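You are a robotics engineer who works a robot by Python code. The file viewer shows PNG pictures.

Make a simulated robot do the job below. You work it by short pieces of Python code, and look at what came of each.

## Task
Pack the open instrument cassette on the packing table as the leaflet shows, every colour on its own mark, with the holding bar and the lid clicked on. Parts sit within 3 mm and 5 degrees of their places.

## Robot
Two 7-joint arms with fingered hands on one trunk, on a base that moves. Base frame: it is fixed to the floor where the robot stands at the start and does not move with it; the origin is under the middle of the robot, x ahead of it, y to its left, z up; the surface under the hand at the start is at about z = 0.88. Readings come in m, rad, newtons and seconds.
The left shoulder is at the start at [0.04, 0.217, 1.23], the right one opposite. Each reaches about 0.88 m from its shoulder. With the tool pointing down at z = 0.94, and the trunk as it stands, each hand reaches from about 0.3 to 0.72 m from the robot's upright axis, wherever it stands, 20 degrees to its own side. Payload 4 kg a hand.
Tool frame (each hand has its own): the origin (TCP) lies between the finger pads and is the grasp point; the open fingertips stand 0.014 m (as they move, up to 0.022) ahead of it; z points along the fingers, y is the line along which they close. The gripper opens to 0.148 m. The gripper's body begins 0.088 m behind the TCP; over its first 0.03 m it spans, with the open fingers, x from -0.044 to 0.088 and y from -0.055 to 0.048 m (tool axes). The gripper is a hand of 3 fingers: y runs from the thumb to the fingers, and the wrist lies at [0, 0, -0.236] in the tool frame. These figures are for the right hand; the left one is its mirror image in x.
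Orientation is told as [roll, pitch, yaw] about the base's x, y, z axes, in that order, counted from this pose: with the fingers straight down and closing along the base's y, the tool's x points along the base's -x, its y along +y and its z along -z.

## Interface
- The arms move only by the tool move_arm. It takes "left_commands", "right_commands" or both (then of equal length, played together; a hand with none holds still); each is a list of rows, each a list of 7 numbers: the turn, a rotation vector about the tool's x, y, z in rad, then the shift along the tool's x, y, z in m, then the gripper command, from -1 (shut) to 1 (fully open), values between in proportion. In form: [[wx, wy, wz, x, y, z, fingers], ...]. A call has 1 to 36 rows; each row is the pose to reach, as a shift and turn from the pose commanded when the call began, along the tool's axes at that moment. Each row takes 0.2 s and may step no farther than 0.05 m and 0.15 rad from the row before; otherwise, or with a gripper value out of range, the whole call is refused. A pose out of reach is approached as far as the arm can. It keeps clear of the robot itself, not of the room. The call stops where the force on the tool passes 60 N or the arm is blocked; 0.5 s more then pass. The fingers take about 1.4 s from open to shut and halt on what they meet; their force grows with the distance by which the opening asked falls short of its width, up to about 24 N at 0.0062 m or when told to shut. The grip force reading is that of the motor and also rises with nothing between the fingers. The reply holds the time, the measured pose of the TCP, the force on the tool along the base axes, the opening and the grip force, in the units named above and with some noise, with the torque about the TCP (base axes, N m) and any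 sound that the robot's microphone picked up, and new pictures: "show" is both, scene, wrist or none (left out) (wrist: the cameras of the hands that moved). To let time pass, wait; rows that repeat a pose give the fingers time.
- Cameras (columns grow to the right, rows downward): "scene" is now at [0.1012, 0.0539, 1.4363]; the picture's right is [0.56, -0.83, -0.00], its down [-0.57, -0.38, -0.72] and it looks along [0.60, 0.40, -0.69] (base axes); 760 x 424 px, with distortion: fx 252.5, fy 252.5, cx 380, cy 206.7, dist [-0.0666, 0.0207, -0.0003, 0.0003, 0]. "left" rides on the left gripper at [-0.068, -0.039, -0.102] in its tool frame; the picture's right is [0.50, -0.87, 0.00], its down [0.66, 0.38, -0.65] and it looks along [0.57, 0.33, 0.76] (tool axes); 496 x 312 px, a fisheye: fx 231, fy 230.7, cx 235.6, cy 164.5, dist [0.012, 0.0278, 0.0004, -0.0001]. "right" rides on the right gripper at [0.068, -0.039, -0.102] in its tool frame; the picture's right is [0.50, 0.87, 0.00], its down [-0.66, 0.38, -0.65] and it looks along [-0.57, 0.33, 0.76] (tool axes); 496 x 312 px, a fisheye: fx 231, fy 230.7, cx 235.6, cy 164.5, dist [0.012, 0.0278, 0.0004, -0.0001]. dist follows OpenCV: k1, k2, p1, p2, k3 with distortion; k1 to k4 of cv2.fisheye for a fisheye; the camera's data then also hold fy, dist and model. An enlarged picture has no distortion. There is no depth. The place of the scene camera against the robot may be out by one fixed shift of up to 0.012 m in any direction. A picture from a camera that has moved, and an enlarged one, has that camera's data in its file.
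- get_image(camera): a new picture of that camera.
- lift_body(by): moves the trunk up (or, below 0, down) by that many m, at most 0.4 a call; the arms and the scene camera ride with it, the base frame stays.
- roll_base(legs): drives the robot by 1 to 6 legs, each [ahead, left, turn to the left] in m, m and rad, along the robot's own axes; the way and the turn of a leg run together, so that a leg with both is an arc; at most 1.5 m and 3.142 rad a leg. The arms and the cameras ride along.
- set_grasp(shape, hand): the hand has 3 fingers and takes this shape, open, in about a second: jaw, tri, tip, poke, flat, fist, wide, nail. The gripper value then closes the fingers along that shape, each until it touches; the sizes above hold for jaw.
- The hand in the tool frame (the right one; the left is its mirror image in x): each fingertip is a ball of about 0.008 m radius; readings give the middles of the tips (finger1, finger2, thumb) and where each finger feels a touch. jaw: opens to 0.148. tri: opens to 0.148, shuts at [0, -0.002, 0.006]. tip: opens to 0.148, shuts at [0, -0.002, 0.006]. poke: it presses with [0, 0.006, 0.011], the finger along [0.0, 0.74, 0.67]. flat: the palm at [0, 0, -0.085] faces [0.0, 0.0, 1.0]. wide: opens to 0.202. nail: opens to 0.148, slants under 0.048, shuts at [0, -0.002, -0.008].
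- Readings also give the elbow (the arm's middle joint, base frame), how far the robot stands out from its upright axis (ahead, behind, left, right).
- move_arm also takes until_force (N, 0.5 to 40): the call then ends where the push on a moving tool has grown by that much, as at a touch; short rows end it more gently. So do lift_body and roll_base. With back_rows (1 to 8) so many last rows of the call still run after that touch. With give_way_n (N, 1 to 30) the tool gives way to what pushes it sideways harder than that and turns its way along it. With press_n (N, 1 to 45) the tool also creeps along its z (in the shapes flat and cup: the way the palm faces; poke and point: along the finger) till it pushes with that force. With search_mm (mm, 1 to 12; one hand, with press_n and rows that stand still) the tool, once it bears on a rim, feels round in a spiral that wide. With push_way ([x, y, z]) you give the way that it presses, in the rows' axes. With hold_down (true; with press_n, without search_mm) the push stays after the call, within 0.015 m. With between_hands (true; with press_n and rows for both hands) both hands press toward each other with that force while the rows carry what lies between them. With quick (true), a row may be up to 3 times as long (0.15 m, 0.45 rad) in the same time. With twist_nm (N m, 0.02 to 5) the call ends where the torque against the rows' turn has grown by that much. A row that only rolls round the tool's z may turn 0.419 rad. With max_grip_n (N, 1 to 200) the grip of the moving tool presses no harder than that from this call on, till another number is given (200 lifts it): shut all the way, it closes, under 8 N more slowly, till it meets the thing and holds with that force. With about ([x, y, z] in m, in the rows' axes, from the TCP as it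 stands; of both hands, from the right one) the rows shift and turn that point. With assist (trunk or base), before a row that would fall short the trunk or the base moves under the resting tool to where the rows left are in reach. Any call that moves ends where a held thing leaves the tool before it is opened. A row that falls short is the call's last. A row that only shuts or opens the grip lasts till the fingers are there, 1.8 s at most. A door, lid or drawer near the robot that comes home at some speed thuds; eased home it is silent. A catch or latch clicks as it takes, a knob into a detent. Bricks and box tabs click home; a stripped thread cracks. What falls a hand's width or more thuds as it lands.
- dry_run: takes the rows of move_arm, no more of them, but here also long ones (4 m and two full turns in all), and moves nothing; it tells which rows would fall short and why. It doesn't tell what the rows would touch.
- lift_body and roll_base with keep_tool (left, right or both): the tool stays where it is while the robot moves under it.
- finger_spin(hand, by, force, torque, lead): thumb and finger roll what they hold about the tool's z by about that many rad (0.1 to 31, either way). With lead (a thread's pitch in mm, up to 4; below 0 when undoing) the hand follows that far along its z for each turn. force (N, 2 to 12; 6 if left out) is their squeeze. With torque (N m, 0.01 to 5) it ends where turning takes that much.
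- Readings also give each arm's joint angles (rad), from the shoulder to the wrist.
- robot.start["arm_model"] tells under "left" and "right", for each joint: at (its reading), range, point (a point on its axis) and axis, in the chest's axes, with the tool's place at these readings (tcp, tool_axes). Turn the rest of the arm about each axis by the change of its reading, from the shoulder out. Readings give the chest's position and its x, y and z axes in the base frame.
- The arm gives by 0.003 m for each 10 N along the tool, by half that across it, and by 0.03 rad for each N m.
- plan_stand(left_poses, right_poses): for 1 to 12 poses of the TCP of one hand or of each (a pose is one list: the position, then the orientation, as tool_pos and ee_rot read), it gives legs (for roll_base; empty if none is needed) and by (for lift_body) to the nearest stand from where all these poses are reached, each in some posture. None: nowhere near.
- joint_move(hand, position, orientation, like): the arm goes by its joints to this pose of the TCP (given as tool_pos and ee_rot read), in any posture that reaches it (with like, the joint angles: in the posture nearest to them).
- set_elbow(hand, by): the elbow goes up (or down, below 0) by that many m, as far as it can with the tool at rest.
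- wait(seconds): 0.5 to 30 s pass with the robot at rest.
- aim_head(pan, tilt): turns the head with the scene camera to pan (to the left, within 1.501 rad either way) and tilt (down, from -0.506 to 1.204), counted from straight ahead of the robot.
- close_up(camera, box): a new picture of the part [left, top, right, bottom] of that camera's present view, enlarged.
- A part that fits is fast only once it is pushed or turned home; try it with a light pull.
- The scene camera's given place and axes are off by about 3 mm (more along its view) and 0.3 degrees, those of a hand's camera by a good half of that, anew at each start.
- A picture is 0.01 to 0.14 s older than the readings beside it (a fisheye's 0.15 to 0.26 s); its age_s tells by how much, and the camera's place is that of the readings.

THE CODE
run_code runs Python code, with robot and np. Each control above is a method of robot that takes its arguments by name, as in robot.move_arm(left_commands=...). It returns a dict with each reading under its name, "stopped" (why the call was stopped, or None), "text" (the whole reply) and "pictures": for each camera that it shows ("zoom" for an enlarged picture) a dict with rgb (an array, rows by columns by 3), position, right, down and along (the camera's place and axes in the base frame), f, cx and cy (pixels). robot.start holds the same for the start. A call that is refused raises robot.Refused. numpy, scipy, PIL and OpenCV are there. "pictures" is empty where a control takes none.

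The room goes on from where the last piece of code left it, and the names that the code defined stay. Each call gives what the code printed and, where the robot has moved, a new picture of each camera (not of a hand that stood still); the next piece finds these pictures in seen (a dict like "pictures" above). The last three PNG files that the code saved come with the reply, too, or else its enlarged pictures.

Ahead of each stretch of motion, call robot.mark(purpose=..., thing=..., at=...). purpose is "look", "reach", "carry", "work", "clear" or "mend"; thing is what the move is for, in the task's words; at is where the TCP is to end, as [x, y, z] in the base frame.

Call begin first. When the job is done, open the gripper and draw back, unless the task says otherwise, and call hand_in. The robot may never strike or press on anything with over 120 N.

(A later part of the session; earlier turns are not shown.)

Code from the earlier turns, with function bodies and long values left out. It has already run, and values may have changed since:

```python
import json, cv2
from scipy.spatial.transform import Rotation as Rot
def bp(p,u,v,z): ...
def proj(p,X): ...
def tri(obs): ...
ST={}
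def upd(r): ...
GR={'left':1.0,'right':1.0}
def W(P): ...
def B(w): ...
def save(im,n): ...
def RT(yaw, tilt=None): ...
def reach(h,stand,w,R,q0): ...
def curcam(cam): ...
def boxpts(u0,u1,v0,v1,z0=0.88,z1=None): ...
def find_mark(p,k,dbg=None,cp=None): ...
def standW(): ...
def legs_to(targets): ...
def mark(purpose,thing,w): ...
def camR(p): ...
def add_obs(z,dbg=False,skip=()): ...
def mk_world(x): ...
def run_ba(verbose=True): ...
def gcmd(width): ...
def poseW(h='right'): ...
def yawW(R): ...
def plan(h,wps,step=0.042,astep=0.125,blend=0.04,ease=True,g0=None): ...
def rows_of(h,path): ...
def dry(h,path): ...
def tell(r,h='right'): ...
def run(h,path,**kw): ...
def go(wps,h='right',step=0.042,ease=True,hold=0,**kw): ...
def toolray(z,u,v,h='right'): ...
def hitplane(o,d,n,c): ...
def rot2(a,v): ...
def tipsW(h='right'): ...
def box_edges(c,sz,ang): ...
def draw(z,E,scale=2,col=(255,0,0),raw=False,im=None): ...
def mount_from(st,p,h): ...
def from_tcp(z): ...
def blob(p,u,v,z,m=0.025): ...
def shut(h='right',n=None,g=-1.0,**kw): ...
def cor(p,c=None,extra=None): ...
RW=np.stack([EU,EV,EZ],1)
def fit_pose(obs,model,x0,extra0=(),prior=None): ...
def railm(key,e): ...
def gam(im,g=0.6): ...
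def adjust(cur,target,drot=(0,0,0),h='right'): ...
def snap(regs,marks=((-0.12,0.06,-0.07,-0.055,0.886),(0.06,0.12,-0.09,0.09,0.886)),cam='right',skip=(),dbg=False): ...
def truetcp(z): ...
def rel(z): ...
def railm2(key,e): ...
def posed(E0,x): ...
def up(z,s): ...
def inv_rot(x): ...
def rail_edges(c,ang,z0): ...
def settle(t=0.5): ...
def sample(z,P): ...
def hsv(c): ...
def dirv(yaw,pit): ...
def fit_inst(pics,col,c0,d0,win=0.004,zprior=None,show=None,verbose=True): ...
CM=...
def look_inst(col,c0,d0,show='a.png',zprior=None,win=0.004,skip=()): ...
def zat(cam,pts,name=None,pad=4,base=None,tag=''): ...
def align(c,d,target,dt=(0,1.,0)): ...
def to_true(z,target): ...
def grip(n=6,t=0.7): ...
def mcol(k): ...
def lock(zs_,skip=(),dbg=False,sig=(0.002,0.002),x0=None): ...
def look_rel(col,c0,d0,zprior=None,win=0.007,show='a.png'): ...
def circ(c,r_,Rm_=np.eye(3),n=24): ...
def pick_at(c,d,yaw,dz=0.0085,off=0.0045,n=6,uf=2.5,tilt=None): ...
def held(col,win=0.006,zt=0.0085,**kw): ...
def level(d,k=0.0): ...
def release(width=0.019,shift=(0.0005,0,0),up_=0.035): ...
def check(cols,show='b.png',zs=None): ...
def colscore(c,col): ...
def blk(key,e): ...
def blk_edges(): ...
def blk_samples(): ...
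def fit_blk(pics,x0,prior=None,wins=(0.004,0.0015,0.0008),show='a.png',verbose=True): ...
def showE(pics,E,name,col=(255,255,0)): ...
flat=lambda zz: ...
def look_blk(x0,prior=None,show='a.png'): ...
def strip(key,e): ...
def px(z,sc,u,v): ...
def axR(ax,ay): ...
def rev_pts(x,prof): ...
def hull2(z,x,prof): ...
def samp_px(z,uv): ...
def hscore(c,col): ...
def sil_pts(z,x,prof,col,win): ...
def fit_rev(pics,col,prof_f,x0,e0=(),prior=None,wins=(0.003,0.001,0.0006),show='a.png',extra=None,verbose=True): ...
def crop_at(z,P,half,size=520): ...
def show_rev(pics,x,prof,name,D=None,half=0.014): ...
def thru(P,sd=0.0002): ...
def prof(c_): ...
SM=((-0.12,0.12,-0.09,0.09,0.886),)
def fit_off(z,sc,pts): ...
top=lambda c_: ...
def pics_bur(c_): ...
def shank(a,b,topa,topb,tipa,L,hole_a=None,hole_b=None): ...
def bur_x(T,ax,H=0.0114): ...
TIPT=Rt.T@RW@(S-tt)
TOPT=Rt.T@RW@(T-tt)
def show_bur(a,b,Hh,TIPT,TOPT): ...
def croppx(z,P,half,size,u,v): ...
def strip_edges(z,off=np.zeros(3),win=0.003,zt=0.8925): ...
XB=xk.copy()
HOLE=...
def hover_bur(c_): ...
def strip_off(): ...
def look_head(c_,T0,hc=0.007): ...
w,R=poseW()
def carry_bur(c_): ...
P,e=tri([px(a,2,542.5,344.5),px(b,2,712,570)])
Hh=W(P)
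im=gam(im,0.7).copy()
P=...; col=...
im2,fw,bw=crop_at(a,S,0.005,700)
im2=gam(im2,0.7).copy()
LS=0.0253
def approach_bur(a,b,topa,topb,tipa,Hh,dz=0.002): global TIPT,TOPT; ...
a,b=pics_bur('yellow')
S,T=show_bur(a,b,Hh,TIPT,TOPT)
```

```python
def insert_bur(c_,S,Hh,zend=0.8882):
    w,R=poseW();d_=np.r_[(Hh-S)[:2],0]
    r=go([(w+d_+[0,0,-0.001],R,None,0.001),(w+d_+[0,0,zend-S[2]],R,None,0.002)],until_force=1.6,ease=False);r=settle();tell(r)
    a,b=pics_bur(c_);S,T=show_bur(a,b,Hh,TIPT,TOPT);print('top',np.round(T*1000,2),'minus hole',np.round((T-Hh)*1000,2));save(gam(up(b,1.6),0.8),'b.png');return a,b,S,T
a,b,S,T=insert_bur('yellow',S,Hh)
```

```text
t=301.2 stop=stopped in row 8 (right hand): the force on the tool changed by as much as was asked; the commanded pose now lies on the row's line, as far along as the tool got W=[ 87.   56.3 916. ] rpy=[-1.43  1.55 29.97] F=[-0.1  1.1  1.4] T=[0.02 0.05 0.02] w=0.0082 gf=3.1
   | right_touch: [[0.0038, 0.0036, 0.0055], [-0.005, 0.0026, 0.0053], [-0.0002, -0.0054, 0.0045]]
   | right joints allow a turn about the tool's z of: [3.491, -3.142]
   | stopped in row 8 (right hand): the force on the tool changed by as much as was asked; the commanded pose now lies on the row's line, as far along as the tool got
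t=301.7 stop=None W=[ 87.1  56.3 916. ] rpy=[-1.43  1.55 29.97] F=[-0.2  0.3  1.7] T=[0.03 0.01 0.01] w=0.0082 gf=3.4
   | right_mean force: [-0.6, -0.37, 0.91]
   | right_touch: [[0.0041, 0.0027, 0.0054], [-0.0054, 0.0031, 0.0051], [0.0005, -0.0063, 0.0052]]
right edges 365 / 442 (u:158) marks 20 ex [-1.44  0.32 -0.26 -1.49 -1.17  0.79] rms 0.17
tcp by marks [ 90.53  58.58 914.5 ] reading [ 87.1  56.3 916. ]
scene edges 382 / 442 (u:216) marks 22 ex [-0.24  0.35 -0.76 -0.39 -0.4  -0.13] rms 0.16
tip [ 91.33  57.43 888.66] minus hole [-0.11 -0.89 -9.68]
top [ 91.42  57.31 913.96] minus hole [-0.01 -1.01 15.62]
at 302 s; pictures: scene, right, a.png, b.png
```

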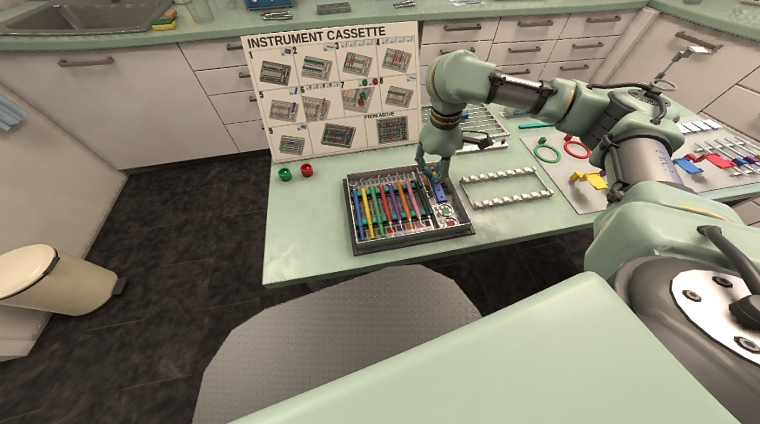

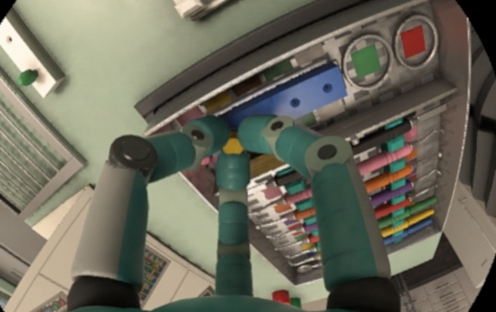

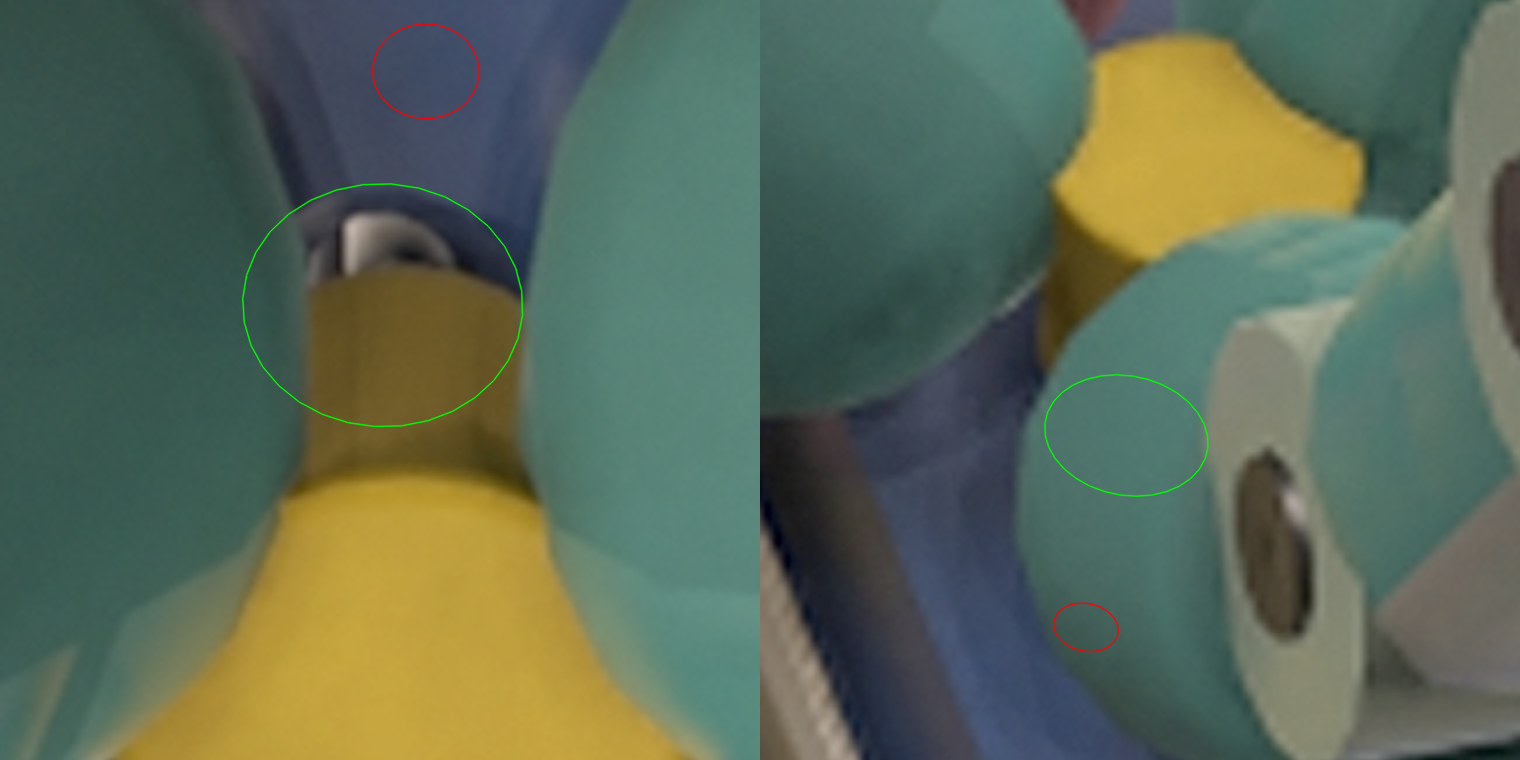

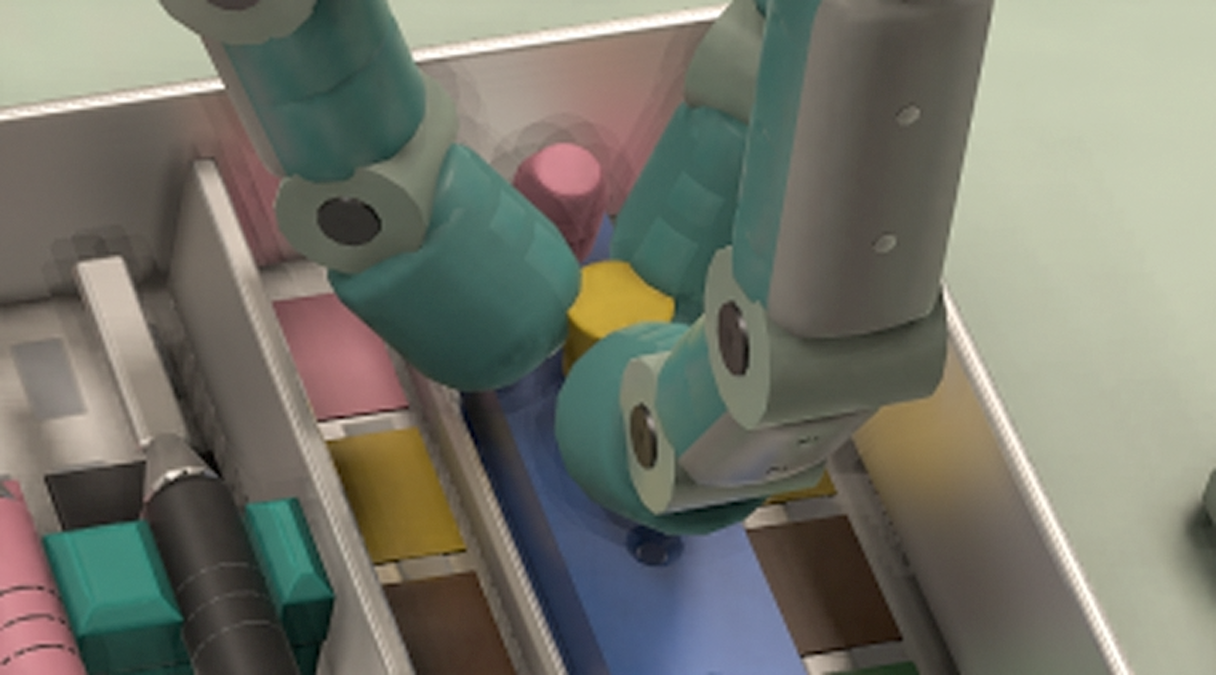

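```python
def free_bur(c_,d_,width=0.0145):
    w,R=poseW();w=w+np.array(d_)
    if np.linalg.norm(d_)>0.0003: r=go([(w,R,None)],ease=False,hold=1)
    mark('clear',c_+' bur',w+[0,0,0.035])
    r=go([(w,R,gcmd(width))],ease=False);print(ST['right_fingertips'])
    r=go([(w+[0,0,0.014],R,None,0.005),(w+[0.004,0.0,0.035],RT(30),gcmd(0.019),0.015)]);settle()
def check_burs(cols):
    a,=snap([(0.075,0.108,min(HOLE[c_][1] for c_ in cols)-0.014,max(HOLE[c_][1] for c_ in cols)+0.014,0.898,0.915)],marks=CM);b,=snap([(0.06,0.12,-0.02,0.095,0.898)],marks=SM,cam='scene')
    xk=fit_blk([a,b],XB,prior=flat(0.8861),show=None);out={}
    for k,c_ in enumerate(['pink','yellow','brown','green','white']):
        if c_ not in cols or c_=='white': continue
        h=xk[:3]+Rot.from_euler('z',xk[5]).as_matrix()@np.array([0,(2-k)*0.021,0.012])
        x=fit_rev([a,b],c_,lambda e:prof(c_),np.r_[h[:2],0.9026,0,0],(),extra=thru(h-[0,0,0.0055],0.0001),show=None);out[c_]=x
        print('    top minus hole',np.round((x[:3]+axR(x[3],x[4])[:,2]*0.0114-h)*1000,2))
    save(gam(up(a,2),0.8),'a.png');save(gam(up(b,2),0.8),'b.png');return a,b,xk
free_bur('yellow',[0.0001,0.0008,0.0002])
a,b,xk=check_burs(['pink','yellow'])
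```

```text
t=302.2 stop=None W=[ 88.5  56.4 914.2] rpy=[-1.43  1.55 29.97] F=[0.1 0.2 0.2] T=[0.02 0.01 0.03] w=0.0082 gf=3.0
   | right_touch: [[0.0041, 0.0033, 0.0051], [-0.0049, 0.0031, 0.005], [-0.0006, -0.0053, 0.0044]]
   | right joints allow a turn about the tool's z of: [3.491, -3.142]
t=303.0 stop=None W=[ 86.3  58.5 916.4] rpy=[-1.43  1.55 29.97] F=[ 0.1  0.1 -0.2] T=[ 0.01 -0.01 -0.02] w=0.0126 gf=0.0
   | right joints allow a turn about the tool's z of: [3.491, -3.142]
[[0.012, 0.007, 0.006], [-0.0134, 0.0074, 0.0053], [-0.0004, -0.0149, 0.0064]]
t=304.8 stop=None W=[ 91.5  54.9 953. ] rpy=[-0.29  0.63 29.91] F=[-0.3 -1.1  0.2] T=[-0.   -0.01  0.01] w=0.0177 gf=0.0
   | right joints allow a turn about the tool's z of: [3.665, -3.142]
right edges 452 / 549 (u:189) marks 21 ex [-1.3  -0.32  0.98  0.46 -0.63  2.01] rms 0.16
tcp by marks [ 93.87  59.18 951.34] reading [ 91.51  55.   953.1 ]
scene edges 426 / 514 (u:241) marks 23 ex [-0.04  0.43 -0.74 -0.34 -0.85 -0.04] rms 0.17
block [ 91.2   37.84 886.05] [-0.    0.   -0.12] sd [0.04 0.08 0.08] [0.03 0.03 0.09] n [41, 191] med 0.07
pink base [ 91.69  79.51 901.59] lean(u,v) [ 2.5 -2.1] e [] sd [0.27 0.54 1.  ] [3.1 2. ] n [0, 48] med 0.20
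    top minus hole [ 0.9  -0.76 14.92]
yellow base [ 90.57  59.92 903.03] lean(u,v) [-3.3  5.8] e [] sd [0.05 0.04 0.08] [0.3 0.4] n [61, 70] med 0.13
    top minus hole [-1.33  2.24 16.3 ]
at 305 s; pictures: scene, right, a.png, b.png
```

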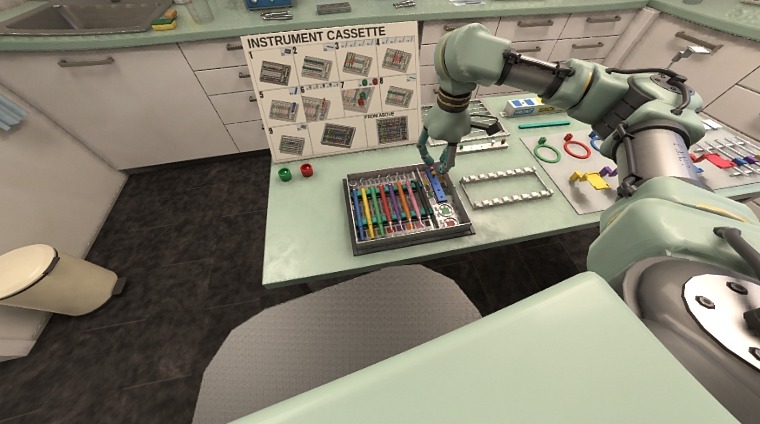

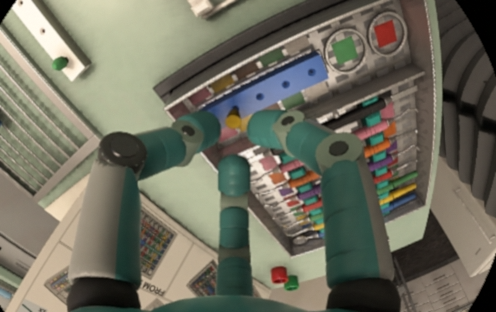

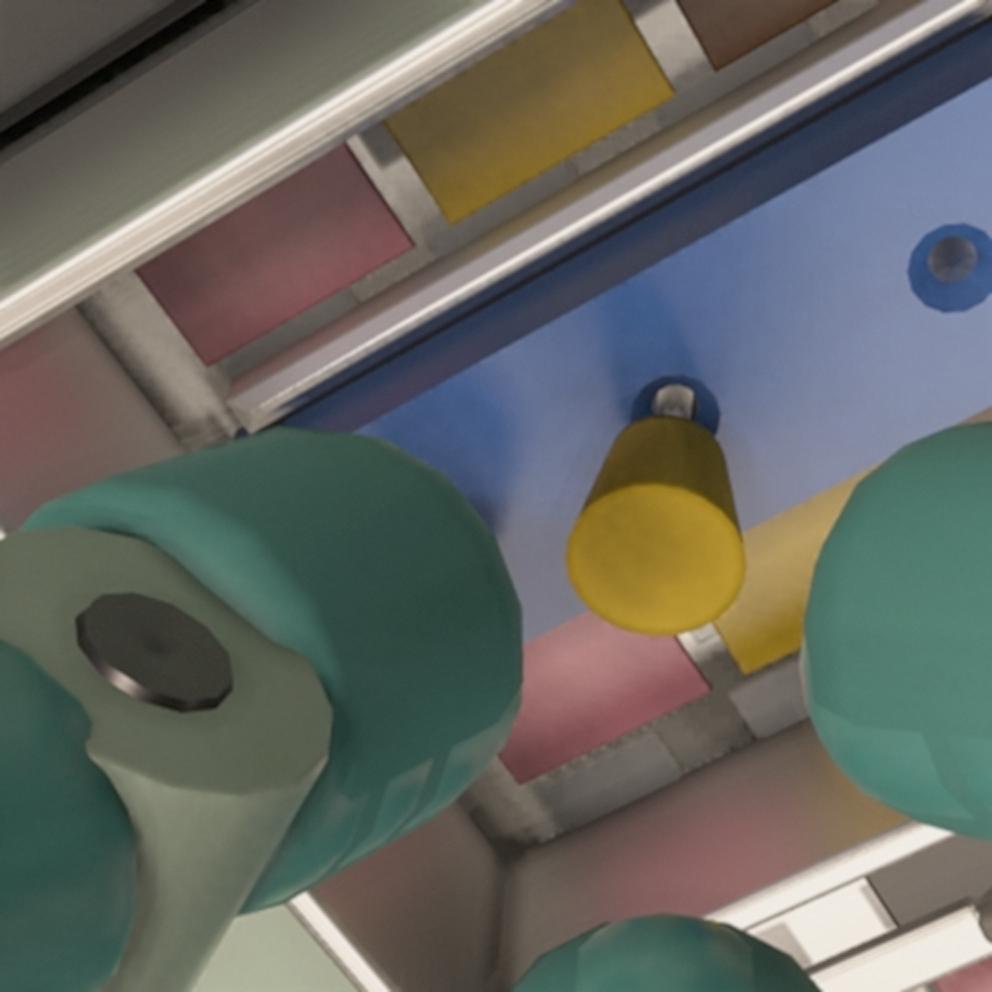

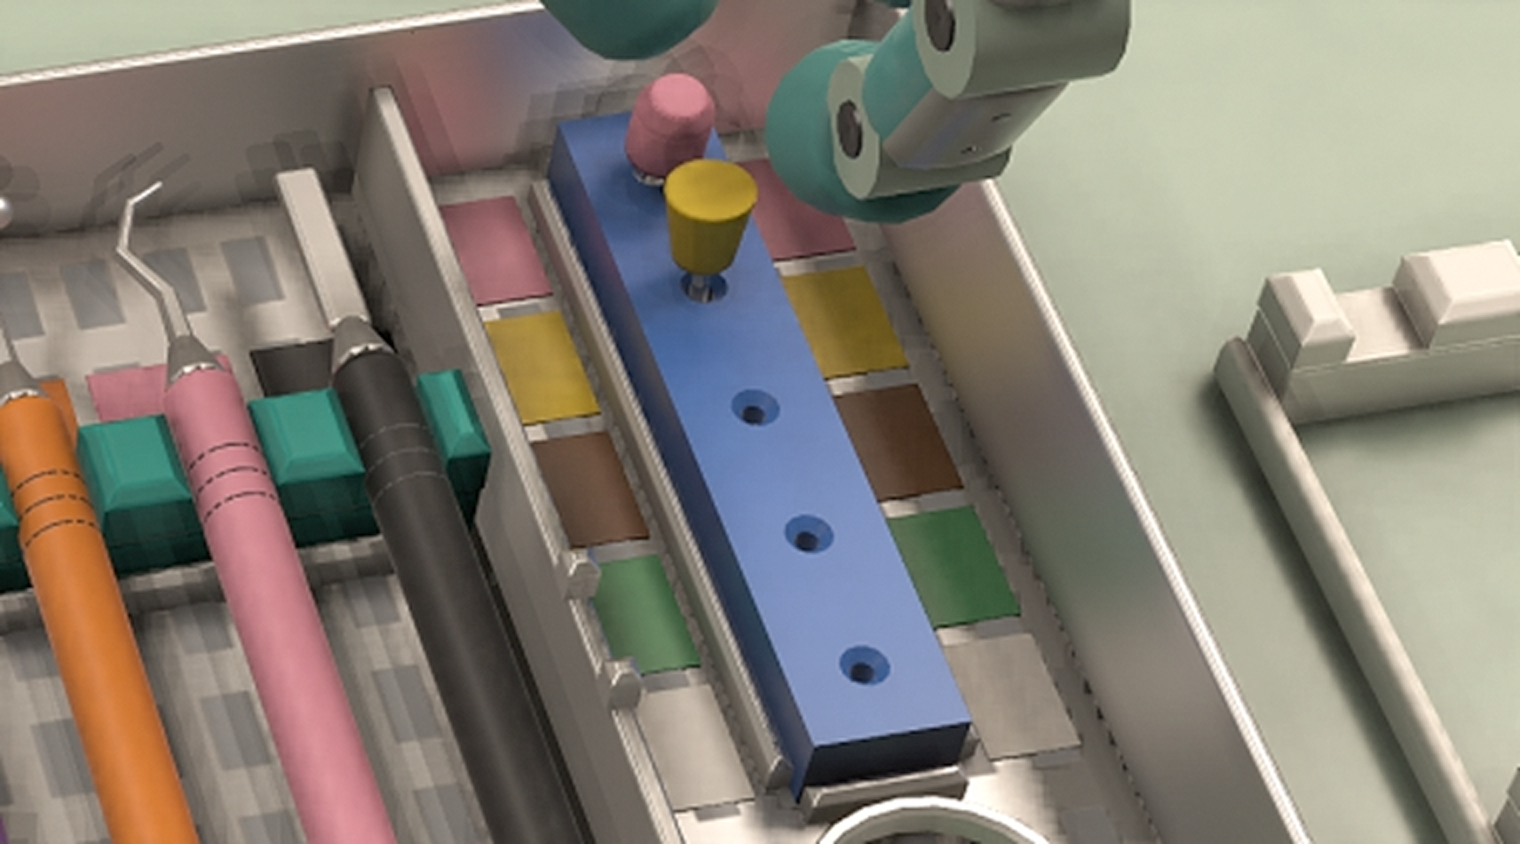

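```python
def relgo(ds,gs=None,drot=None,**kw):
    """rows given directly as W shifts from the commanded pose (no noise of the reading)"""
    R=poseW()[1];rows=[]
    for i,d_ in enumerate(ds):
        g=GR['right'] if gs is None or gs[i] is None else gs[i];GR['right']=g
        rv=np.zeros(3) if drot is None else R.T@RW@np.radians(drot[i])
        rows.append([*map(float,rv),*map(float,R.T@RW@np.array(d_,float)),float(g)])
    r=upd(robot.move_arm(right_commands=rows,**kw));tell(r);return r
def line(d_,step,d0=(0,0,0)):
    d_=np.array(d_,float);d0=np.array(d0,float);n=max(1,int(np.ceil(np.linalg.norm(d_-d0)/step)));return [d0+(d_-d0)*(i+1)/n for i in range(n)]
P1,e=tri([px(a,2,656,558),px(b,2,710,189)]);P0,e=tri([px(a,2,676,413),px(b,2,704,287)]);print(np.round(W(P1)*1000,2),np.round(W(P0)*1000,2))
HY=W(P0);FC=np.array([0.0005,-0.00105,0])
tgt=np.r_[(HY[:2]+W(P1)[:2])/2*0+HY[:2]+[-0.0003,0.0005],0.9146]-FC
tt,_=truetcp(a);d_=tgt-tt;print(d_)
mark('mend','yellow bur',poseW()[0]+d_)
dxy=np.r_[d_[:2],0]
r=relgo([dxy*0.6+[0,0,-0.006],dxy+[0,0,-0.014],dxy+[0,0,-0.021]]+line(d_,0.004,dxy+[0,0,-0.021]),until_force=2);settle()
a,b=pics_bur('yellow');print('finger centre',np.round((truetcp(a)[0]+FC)*1000,2))
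save(gam(up(a,2),0.8),'a.png');save(gam(up(b,1.6),0.8),'b.png')
```

```text
[ 90.07  61.04 913.77] [ 91.31  58.73 897.79]
[-0.0034  0.0011 -0.0367]
t=307.4 stop=None W=[ 88.8  57.6 916.8] rpy=[-0.29  0.63 29.91] F=[-0.5 -0.5 -0.3] T=[0.03 0.05 0.  ] w=0.0178 gf=0.1
   | right joints allow a turn about the tool's z of: [3.491, -3.142]
right edges 360 / 425 (u:159) marks 21 ex [-0.7  -1.1   0.26 -1.63 -0.23  0.33] rms 0.18
tcp by marks [ 90.82  60.73 915.81] reading [ 88.77  57.5  916.5 ]
scene edges 376 / 441 (u:211) marks 21 ex [-0.26  0.42 -0.75 -0.37 -0.34 -0.09] rms 0.16
finger centre [ 91.32  59.68 915.81]
at 308 s; pictures: scene, right, a.png, b.png
```

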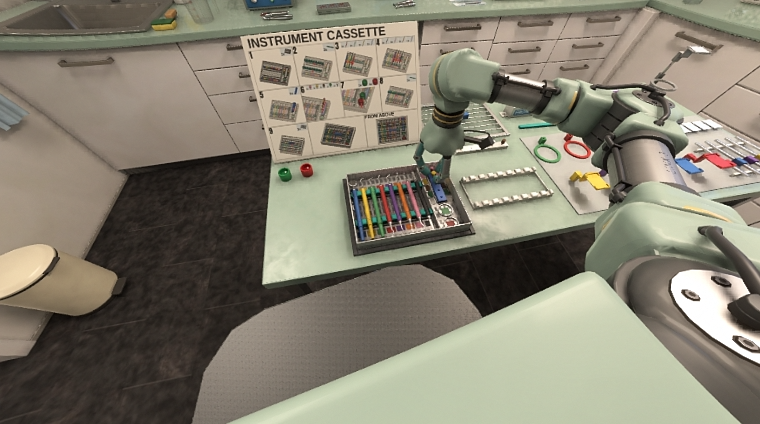

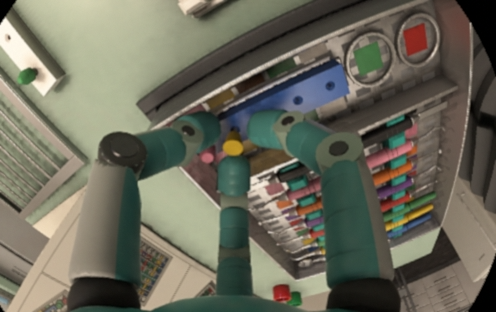

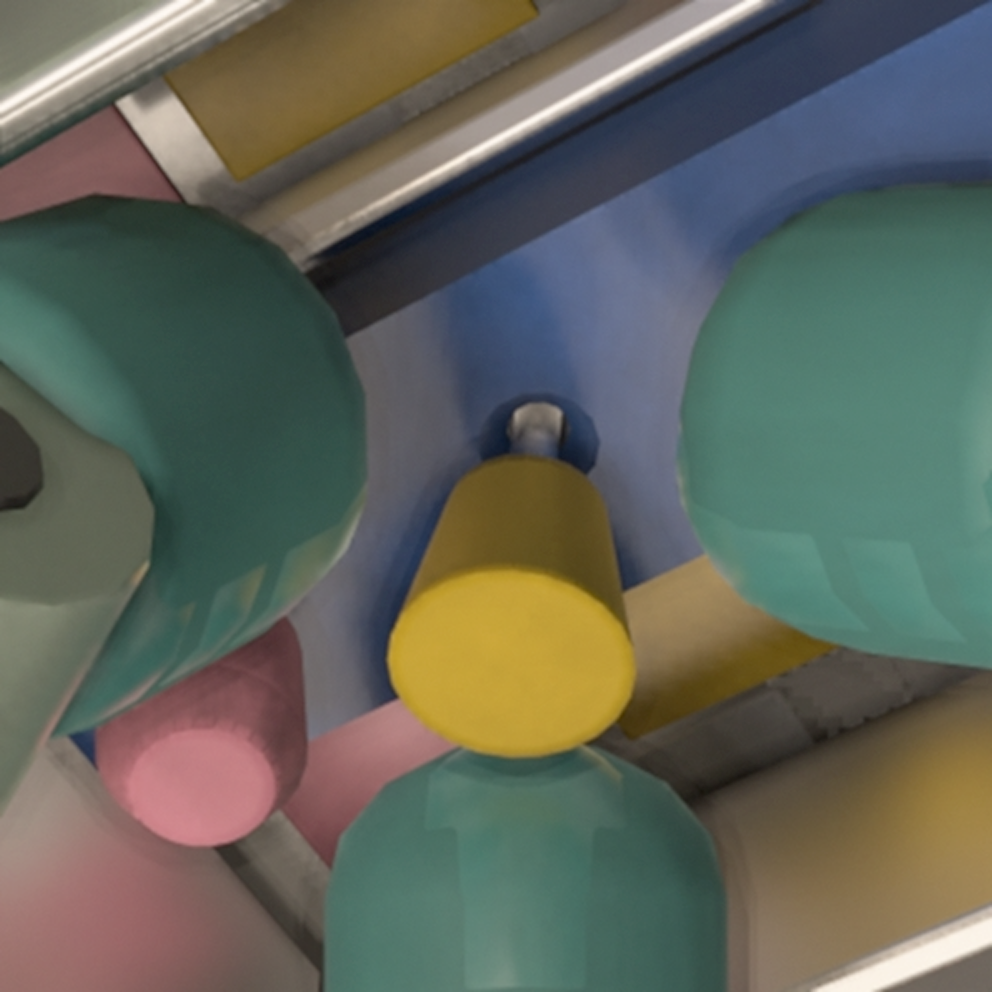

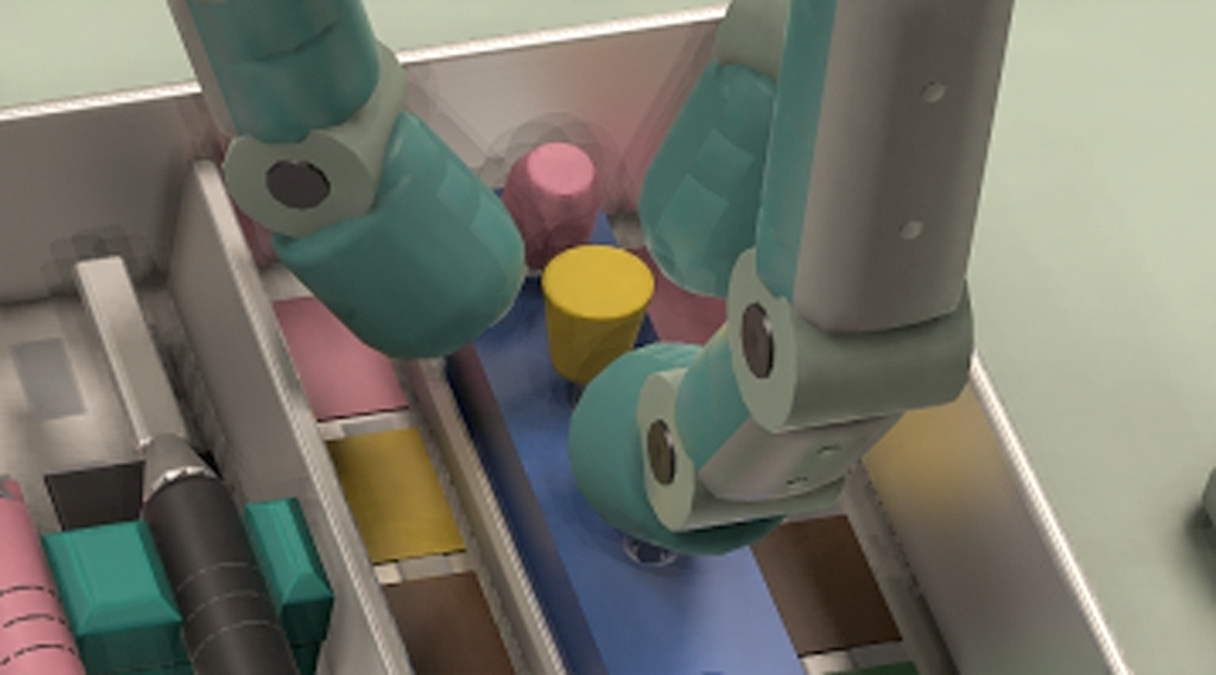

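```python
r=relgo([[0.0005,-0.0018,-0.0003]])
r=grip(3)
a,b=pics_bur('yellow');print('finger centre',np.round((truetcp(a)[0]+FC)*1000,2))
save(gam(up(a,2),0.8),'a.png');save(gam(up(b,2),0.8),'b.png')
```

```text
t=308.6 stop=None W=[ 88.1  56.  916.2] rpy=[-0.29  0.63 29.91] F=[ 0.2 -0.1 -0.3] T=[ 0.01  0.03 -0.01] w=0.0178 gf=0.1
   | right joints allow a turn about the tool's z of: [3.491, -3.142]
t=310.4 stop=None W=[ 88.5  55.6 916.3] rpy=[-0.29  0.63 29.91] F=[ 0.1 -0.3  0. ] T=[-0.01 -0.02  0.01] w=0.0065 gf=2.8
   | right_mean force: [0.12, -0.26, 0.03]
   | right_touch: [[0.0046, 0.0027, 0.0049], [-0.0051, 0.0023, 0.0057], [0.0007, -0.005, 0.0043]]
   tips [[0.0102, 0.006, 0.0053], [-0.0094, 0.0056, 0.0069], [-0.0002, -0.0124, 0.0055]]
right edges 348 / 426 (u:142) marks 19 ex [ 0.28 -0.43  0.2  -1.51 -2.59 -0.6 ] rms 0.15
tcp by marks [ 91.15  59.09 914.87] reading [ 88.47  55.61 916.3 ]
scene edges 395 / 452 (u:222) marks 22 ex [-0.36  0.4  -0.71 -0.35 -0.16 -0.19] rms 0.16
finger centre [ 91.65  58.04 914.87]
at 310 s; pictures: scene, right, a.png, b.png
```

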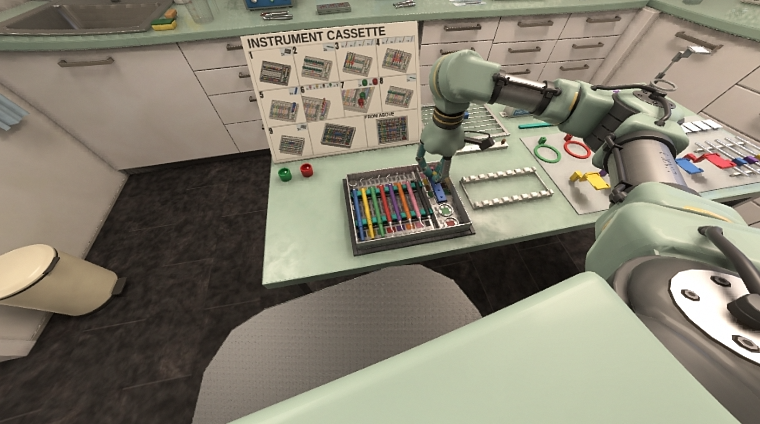

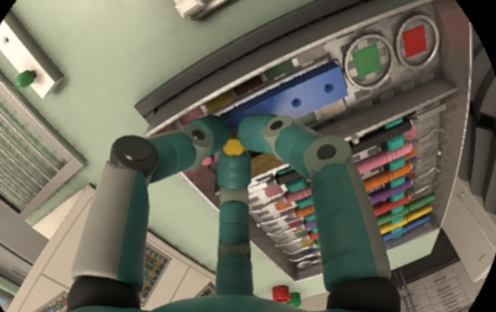

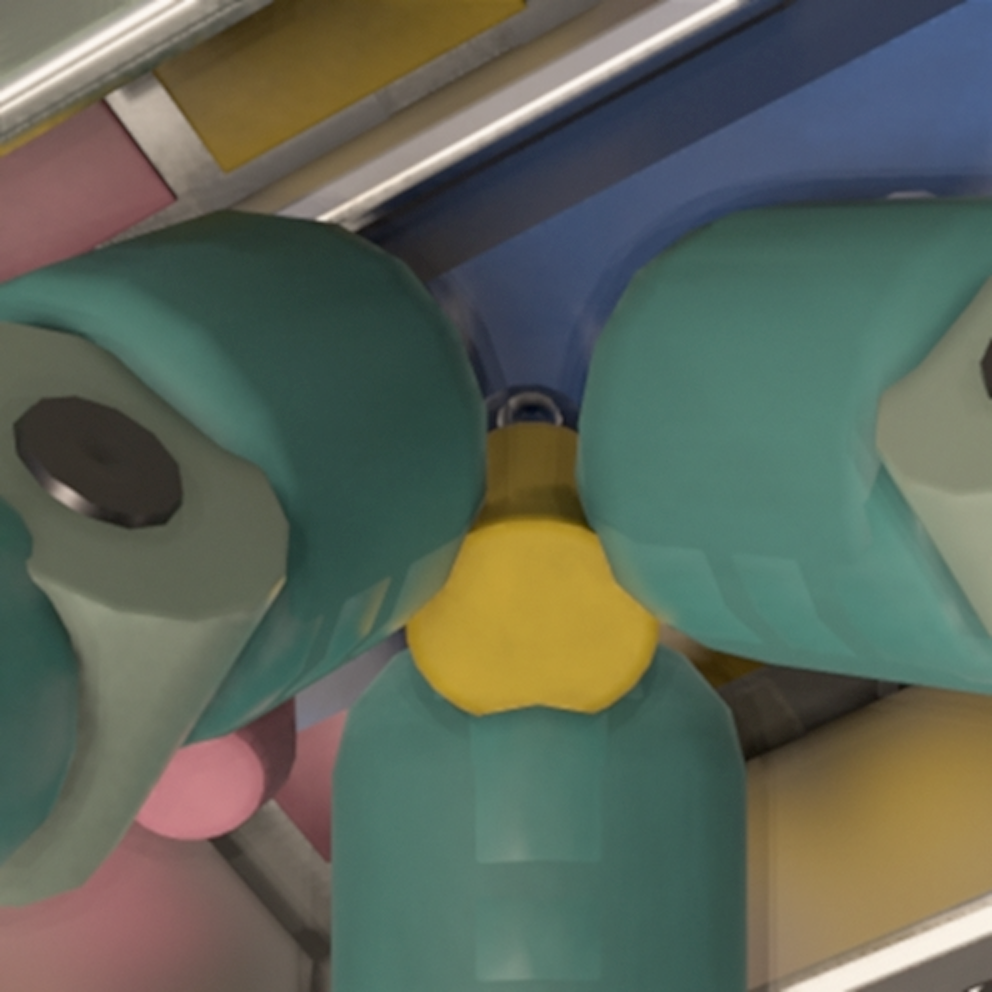

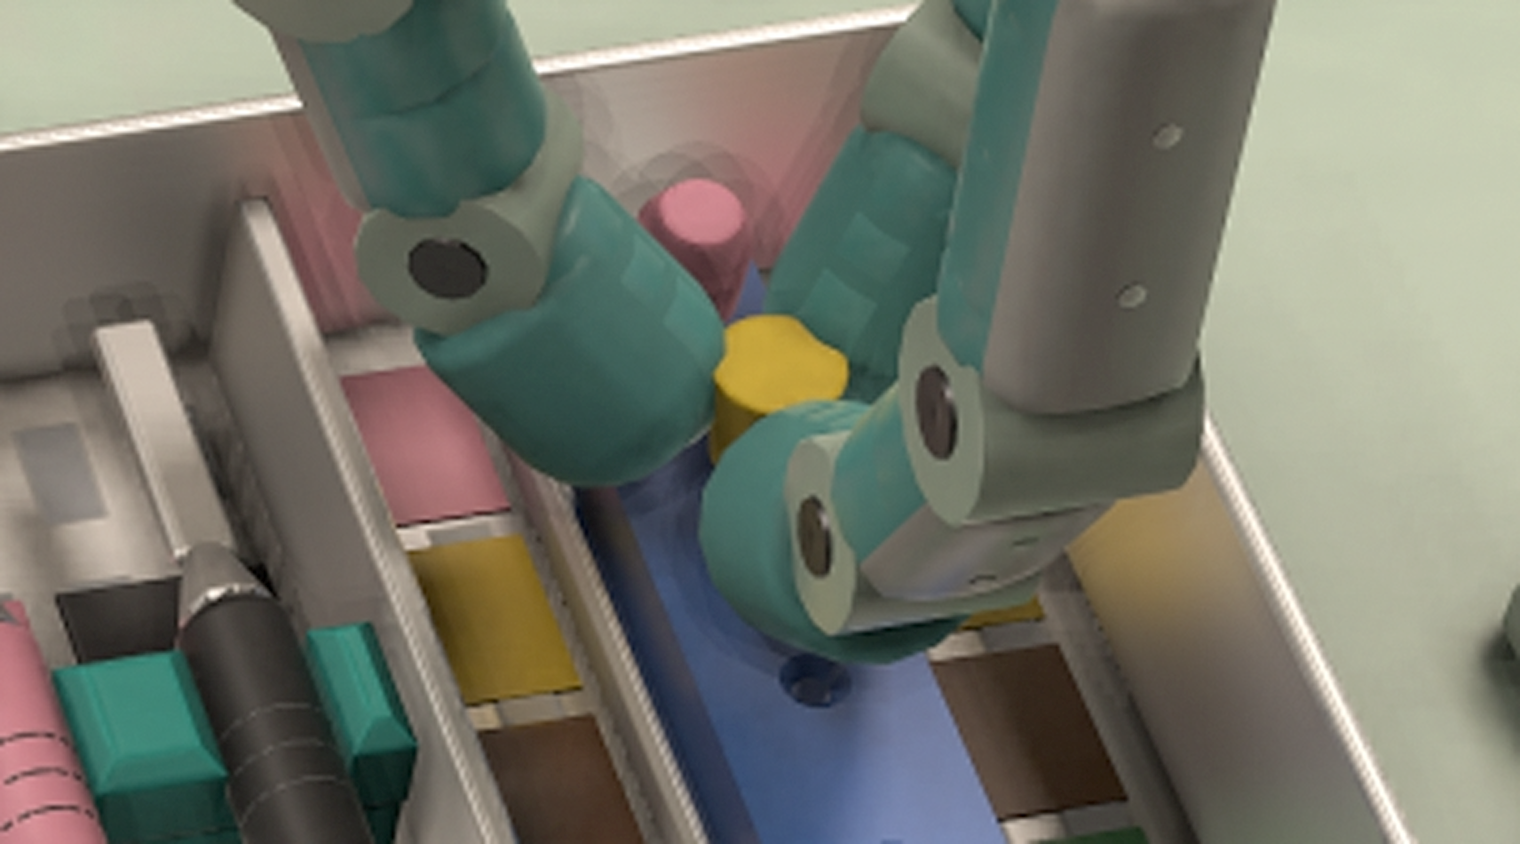

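```python
P1,e=tri([px(a,2,532,621),px(b,2,781,364)]);print(np.round(W(P1)*1000,2),e,np.round((W(P1)-HY)*1000,2))
print('next hole',np.round(W(bp(*px(b,2,814,680),0.8981))*1000,2))
print('pink top',np.round(W(tri([px(a,2,196,781),px(b,2,702,211)])[0])*1000,2))
```

```text
[ 91.82  57.92 915.36] [0.0, 0.0] [ 0.51 -0.81 17.56]
next hole [ 91.25  37.63 898.1 ]
pink top [ 91.19  76.92 914.51]
at 310 s; pictures: none, as the robot has not moved
```

```python
r=relgo([[0.0002,-0.0003,-0.0009]]*2)
mark('clear','yellow bur',poseW()[0]+[0,0,0.02])
r=relgo([[0,0,0]],[gcmd(0.018)])
settle()
a,b=pics_bur('yellow')
x=fit_rev([a,b],'yellow',lambda e:prof('yellow'),np.r_[HY[:2],0.9026,0,0],(),show='c.png');print('top minus hole',np.round((x[:3]+axR(x[3],x[4])[:,2]*0.0114-HY)*1000,2))
save(gam(up(a,2),0.8),'a.png');save(gam(up(b,2),0.8),'b.png')
```

```text
t=310.9 stop=None W=[ 88.5  55.6 916.3] rpy=[-0.29  0.63 29.91] F=[-0.9  0.2  0.1] T=[ 0.04 -0.01  0.02] w=0.0065 gf=3.4
   | right_touch: [[0.0046, 0.0018, 0.0045], [-0.0051, 0.0022, 0.005], [0.0004, -0.0055, 0.0055]]
   | right joints allow a turn about the tool's z of: [3.491, -3.142]
t=311.9 stop=None W=[ 89.5  54.8 914.2] rpy=[-0.29  0.63 29.91] F=[-0.4 -0.1 -0.4] T=[-0.   -0.01  0.03] w=0.0160 gf=0.1
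   | right_mean force: [0.0, 0.0, -0.06]
   | right joints allow a turn about the tool's z of: [3.491, -3.142]
right edges 358 / 409 (u:164) marks 21 ex [-0.82 -0.48  2.01 -1.6  -0.57  0.53] rms 0.19
tcp by marks [ 91.38  58.92 913.53] reading [ 89.57  54.69 914.1 ]
scene edges 374 / 434 (u:206) marks 22 ex [-0.31  0.63 -0.75 -0.02 -0.24 -0.23] rms 0.16
yellow base [ 91.34  58.23 903.4 ] lean(u,v) [ 0.5 -0.4] e [] sd [0.09 0.08 0.1 ] [0.6 0.7] n [52, 55] med 0.23
top minus hole [ 0.13 -0.58 17.  ]
at 313 s; pictures: scene, right, c.png, a.png, b.png
```

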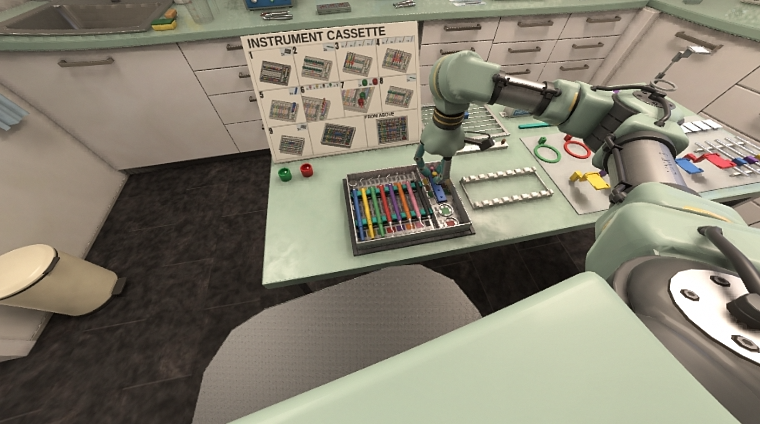

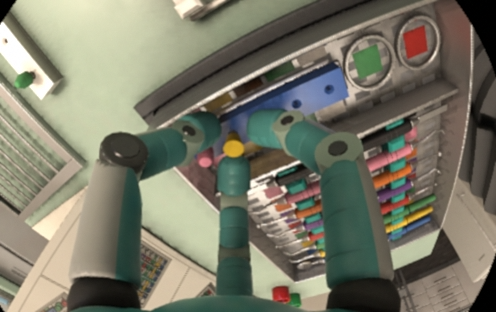

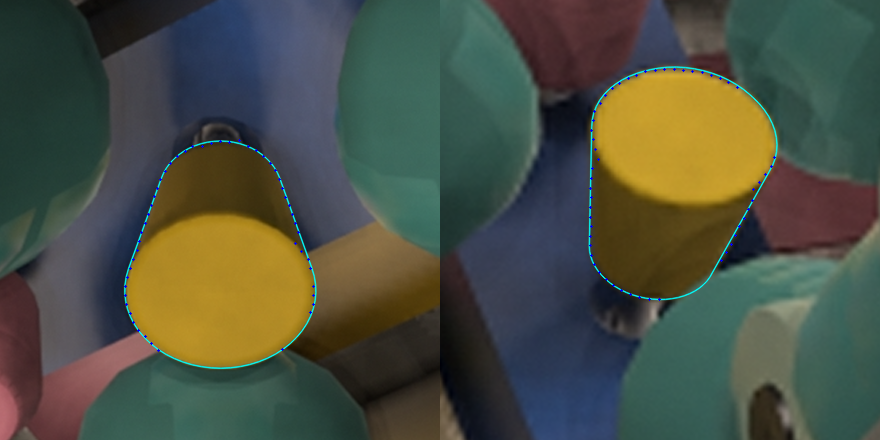

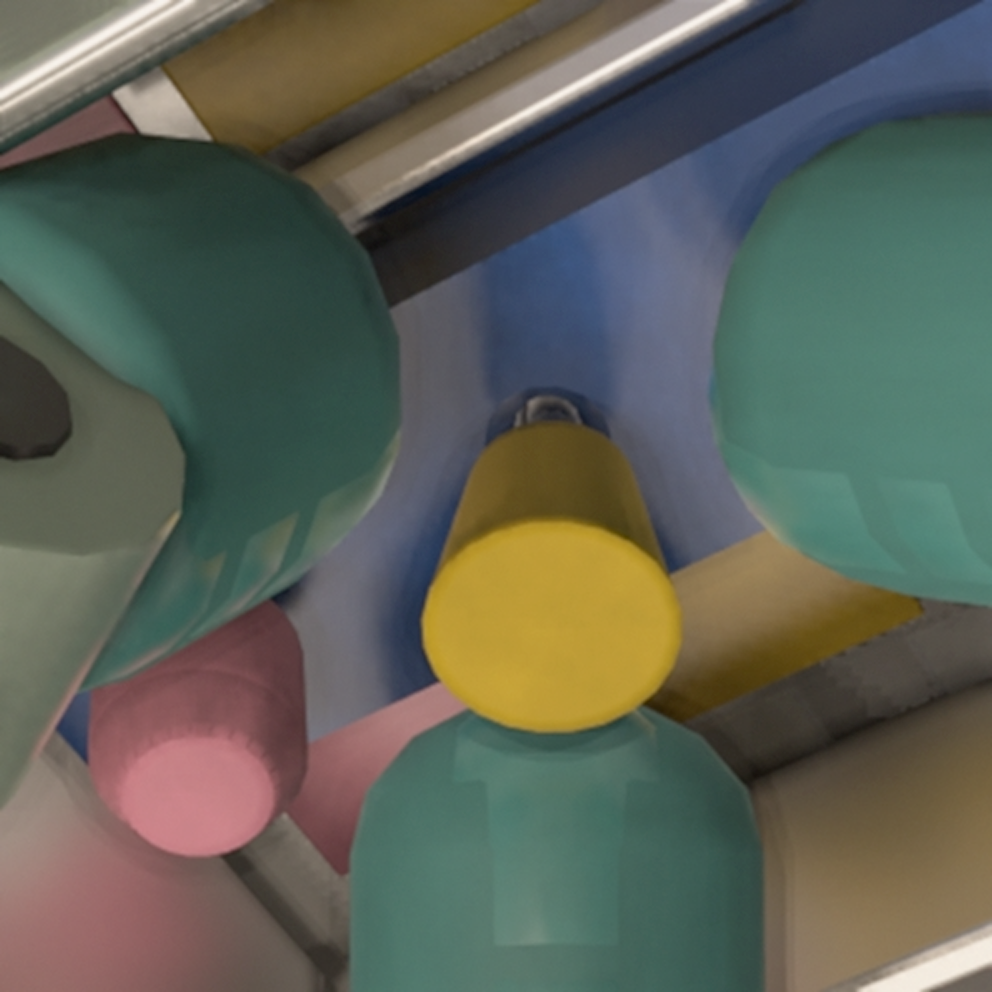

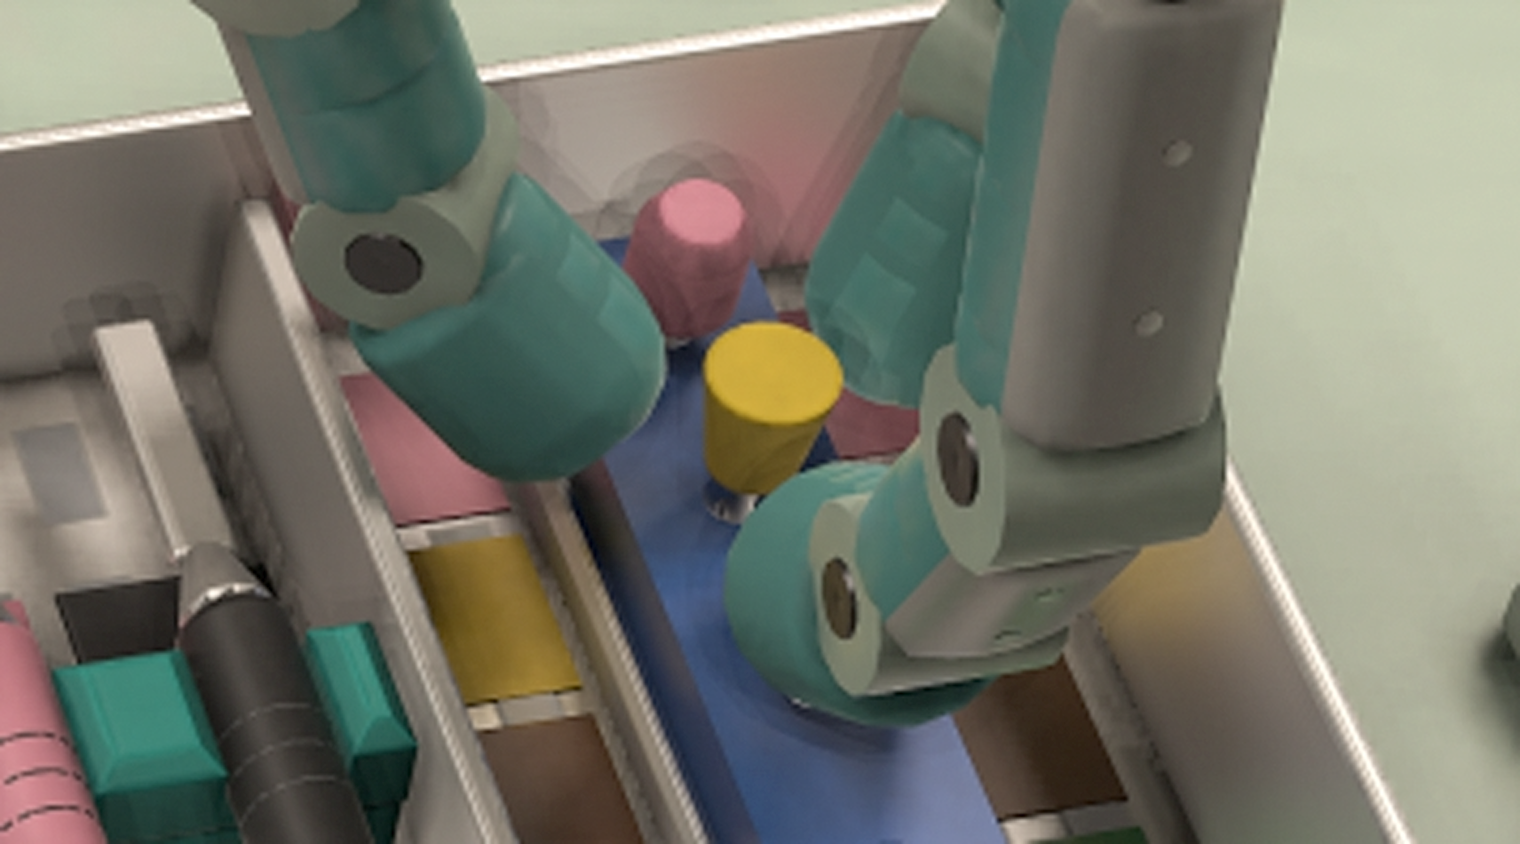

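```python
tt,_=truetcp(a);d_=np.array([0.0913,0.0988,0.934])-FC-tt;print(d_)
r=relgo(line([0,0,0.018],0.006))
mark('mend','pink bur',poseW()[0]+d_-[0,0,0.018+0.005])
d2=d_-[0,0,0.018];g0=GR['right'];g1=gcmd(0.026)
r=relgo([d2*0.15+[0,0,0.004],d2*0.5+[0,0,0.005],d2*0.85+[0,0,0.003],d2],[g0+(g1-g0)*k for k in(0.3,0.7,1,1)]);settle()
a,b=pics_bur('pink');tt,Rt=truetcp(a)
print('near tip',np.round((tt+FC+RW.T@Rt@np.array(ST['right_fingertips'][0]))*1000,2))
save(gam(up(a,2),0.8),'a.png');save(gam(up(b,2),0.8),'b.png')
```

```text
[-0.0006  0.0409  0.0205]
t=313.6 stop=None W=[ 89.2  54.9 932.5] rpy=[-0.29  0.63 29.91] F=[-0.   0.2 -0.3] T=[-0.02 -0.    0.  ] w=0.0166 gf=0.0
   | right joints allow a turn about the tool's z of: [3.491, -3.142]
t=314.9 stop=None W=[ 87.7  94.9 935.2] rpy=[-0.23  0.74 29.91] F=[0.2 0.1 0.2] T=[ 0.02  0.01 -0.01] w=0.0241 gf=0.0
   | right joints allow a turn about the tool's z of: [3.665, -2.967]
right edges 287 / 334 (u:131) marks 18 ex [-1.66  0.37  1.38 -1.71 -2.2   1.06] rms 0.21
tcp by marks [ 91.39  98.73 934.17] reading [ 87.52  94.93 935.  ]
scene edges 428 / 503 (u:235) marks 23 ex [-0.31  0.14 -0.54 -0.82 -0.34 -0.51] rms 0.18
near tip [ 91.37  76.79 927.95]
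at 315 s; pictures: scene, right, a.png, b.png
```

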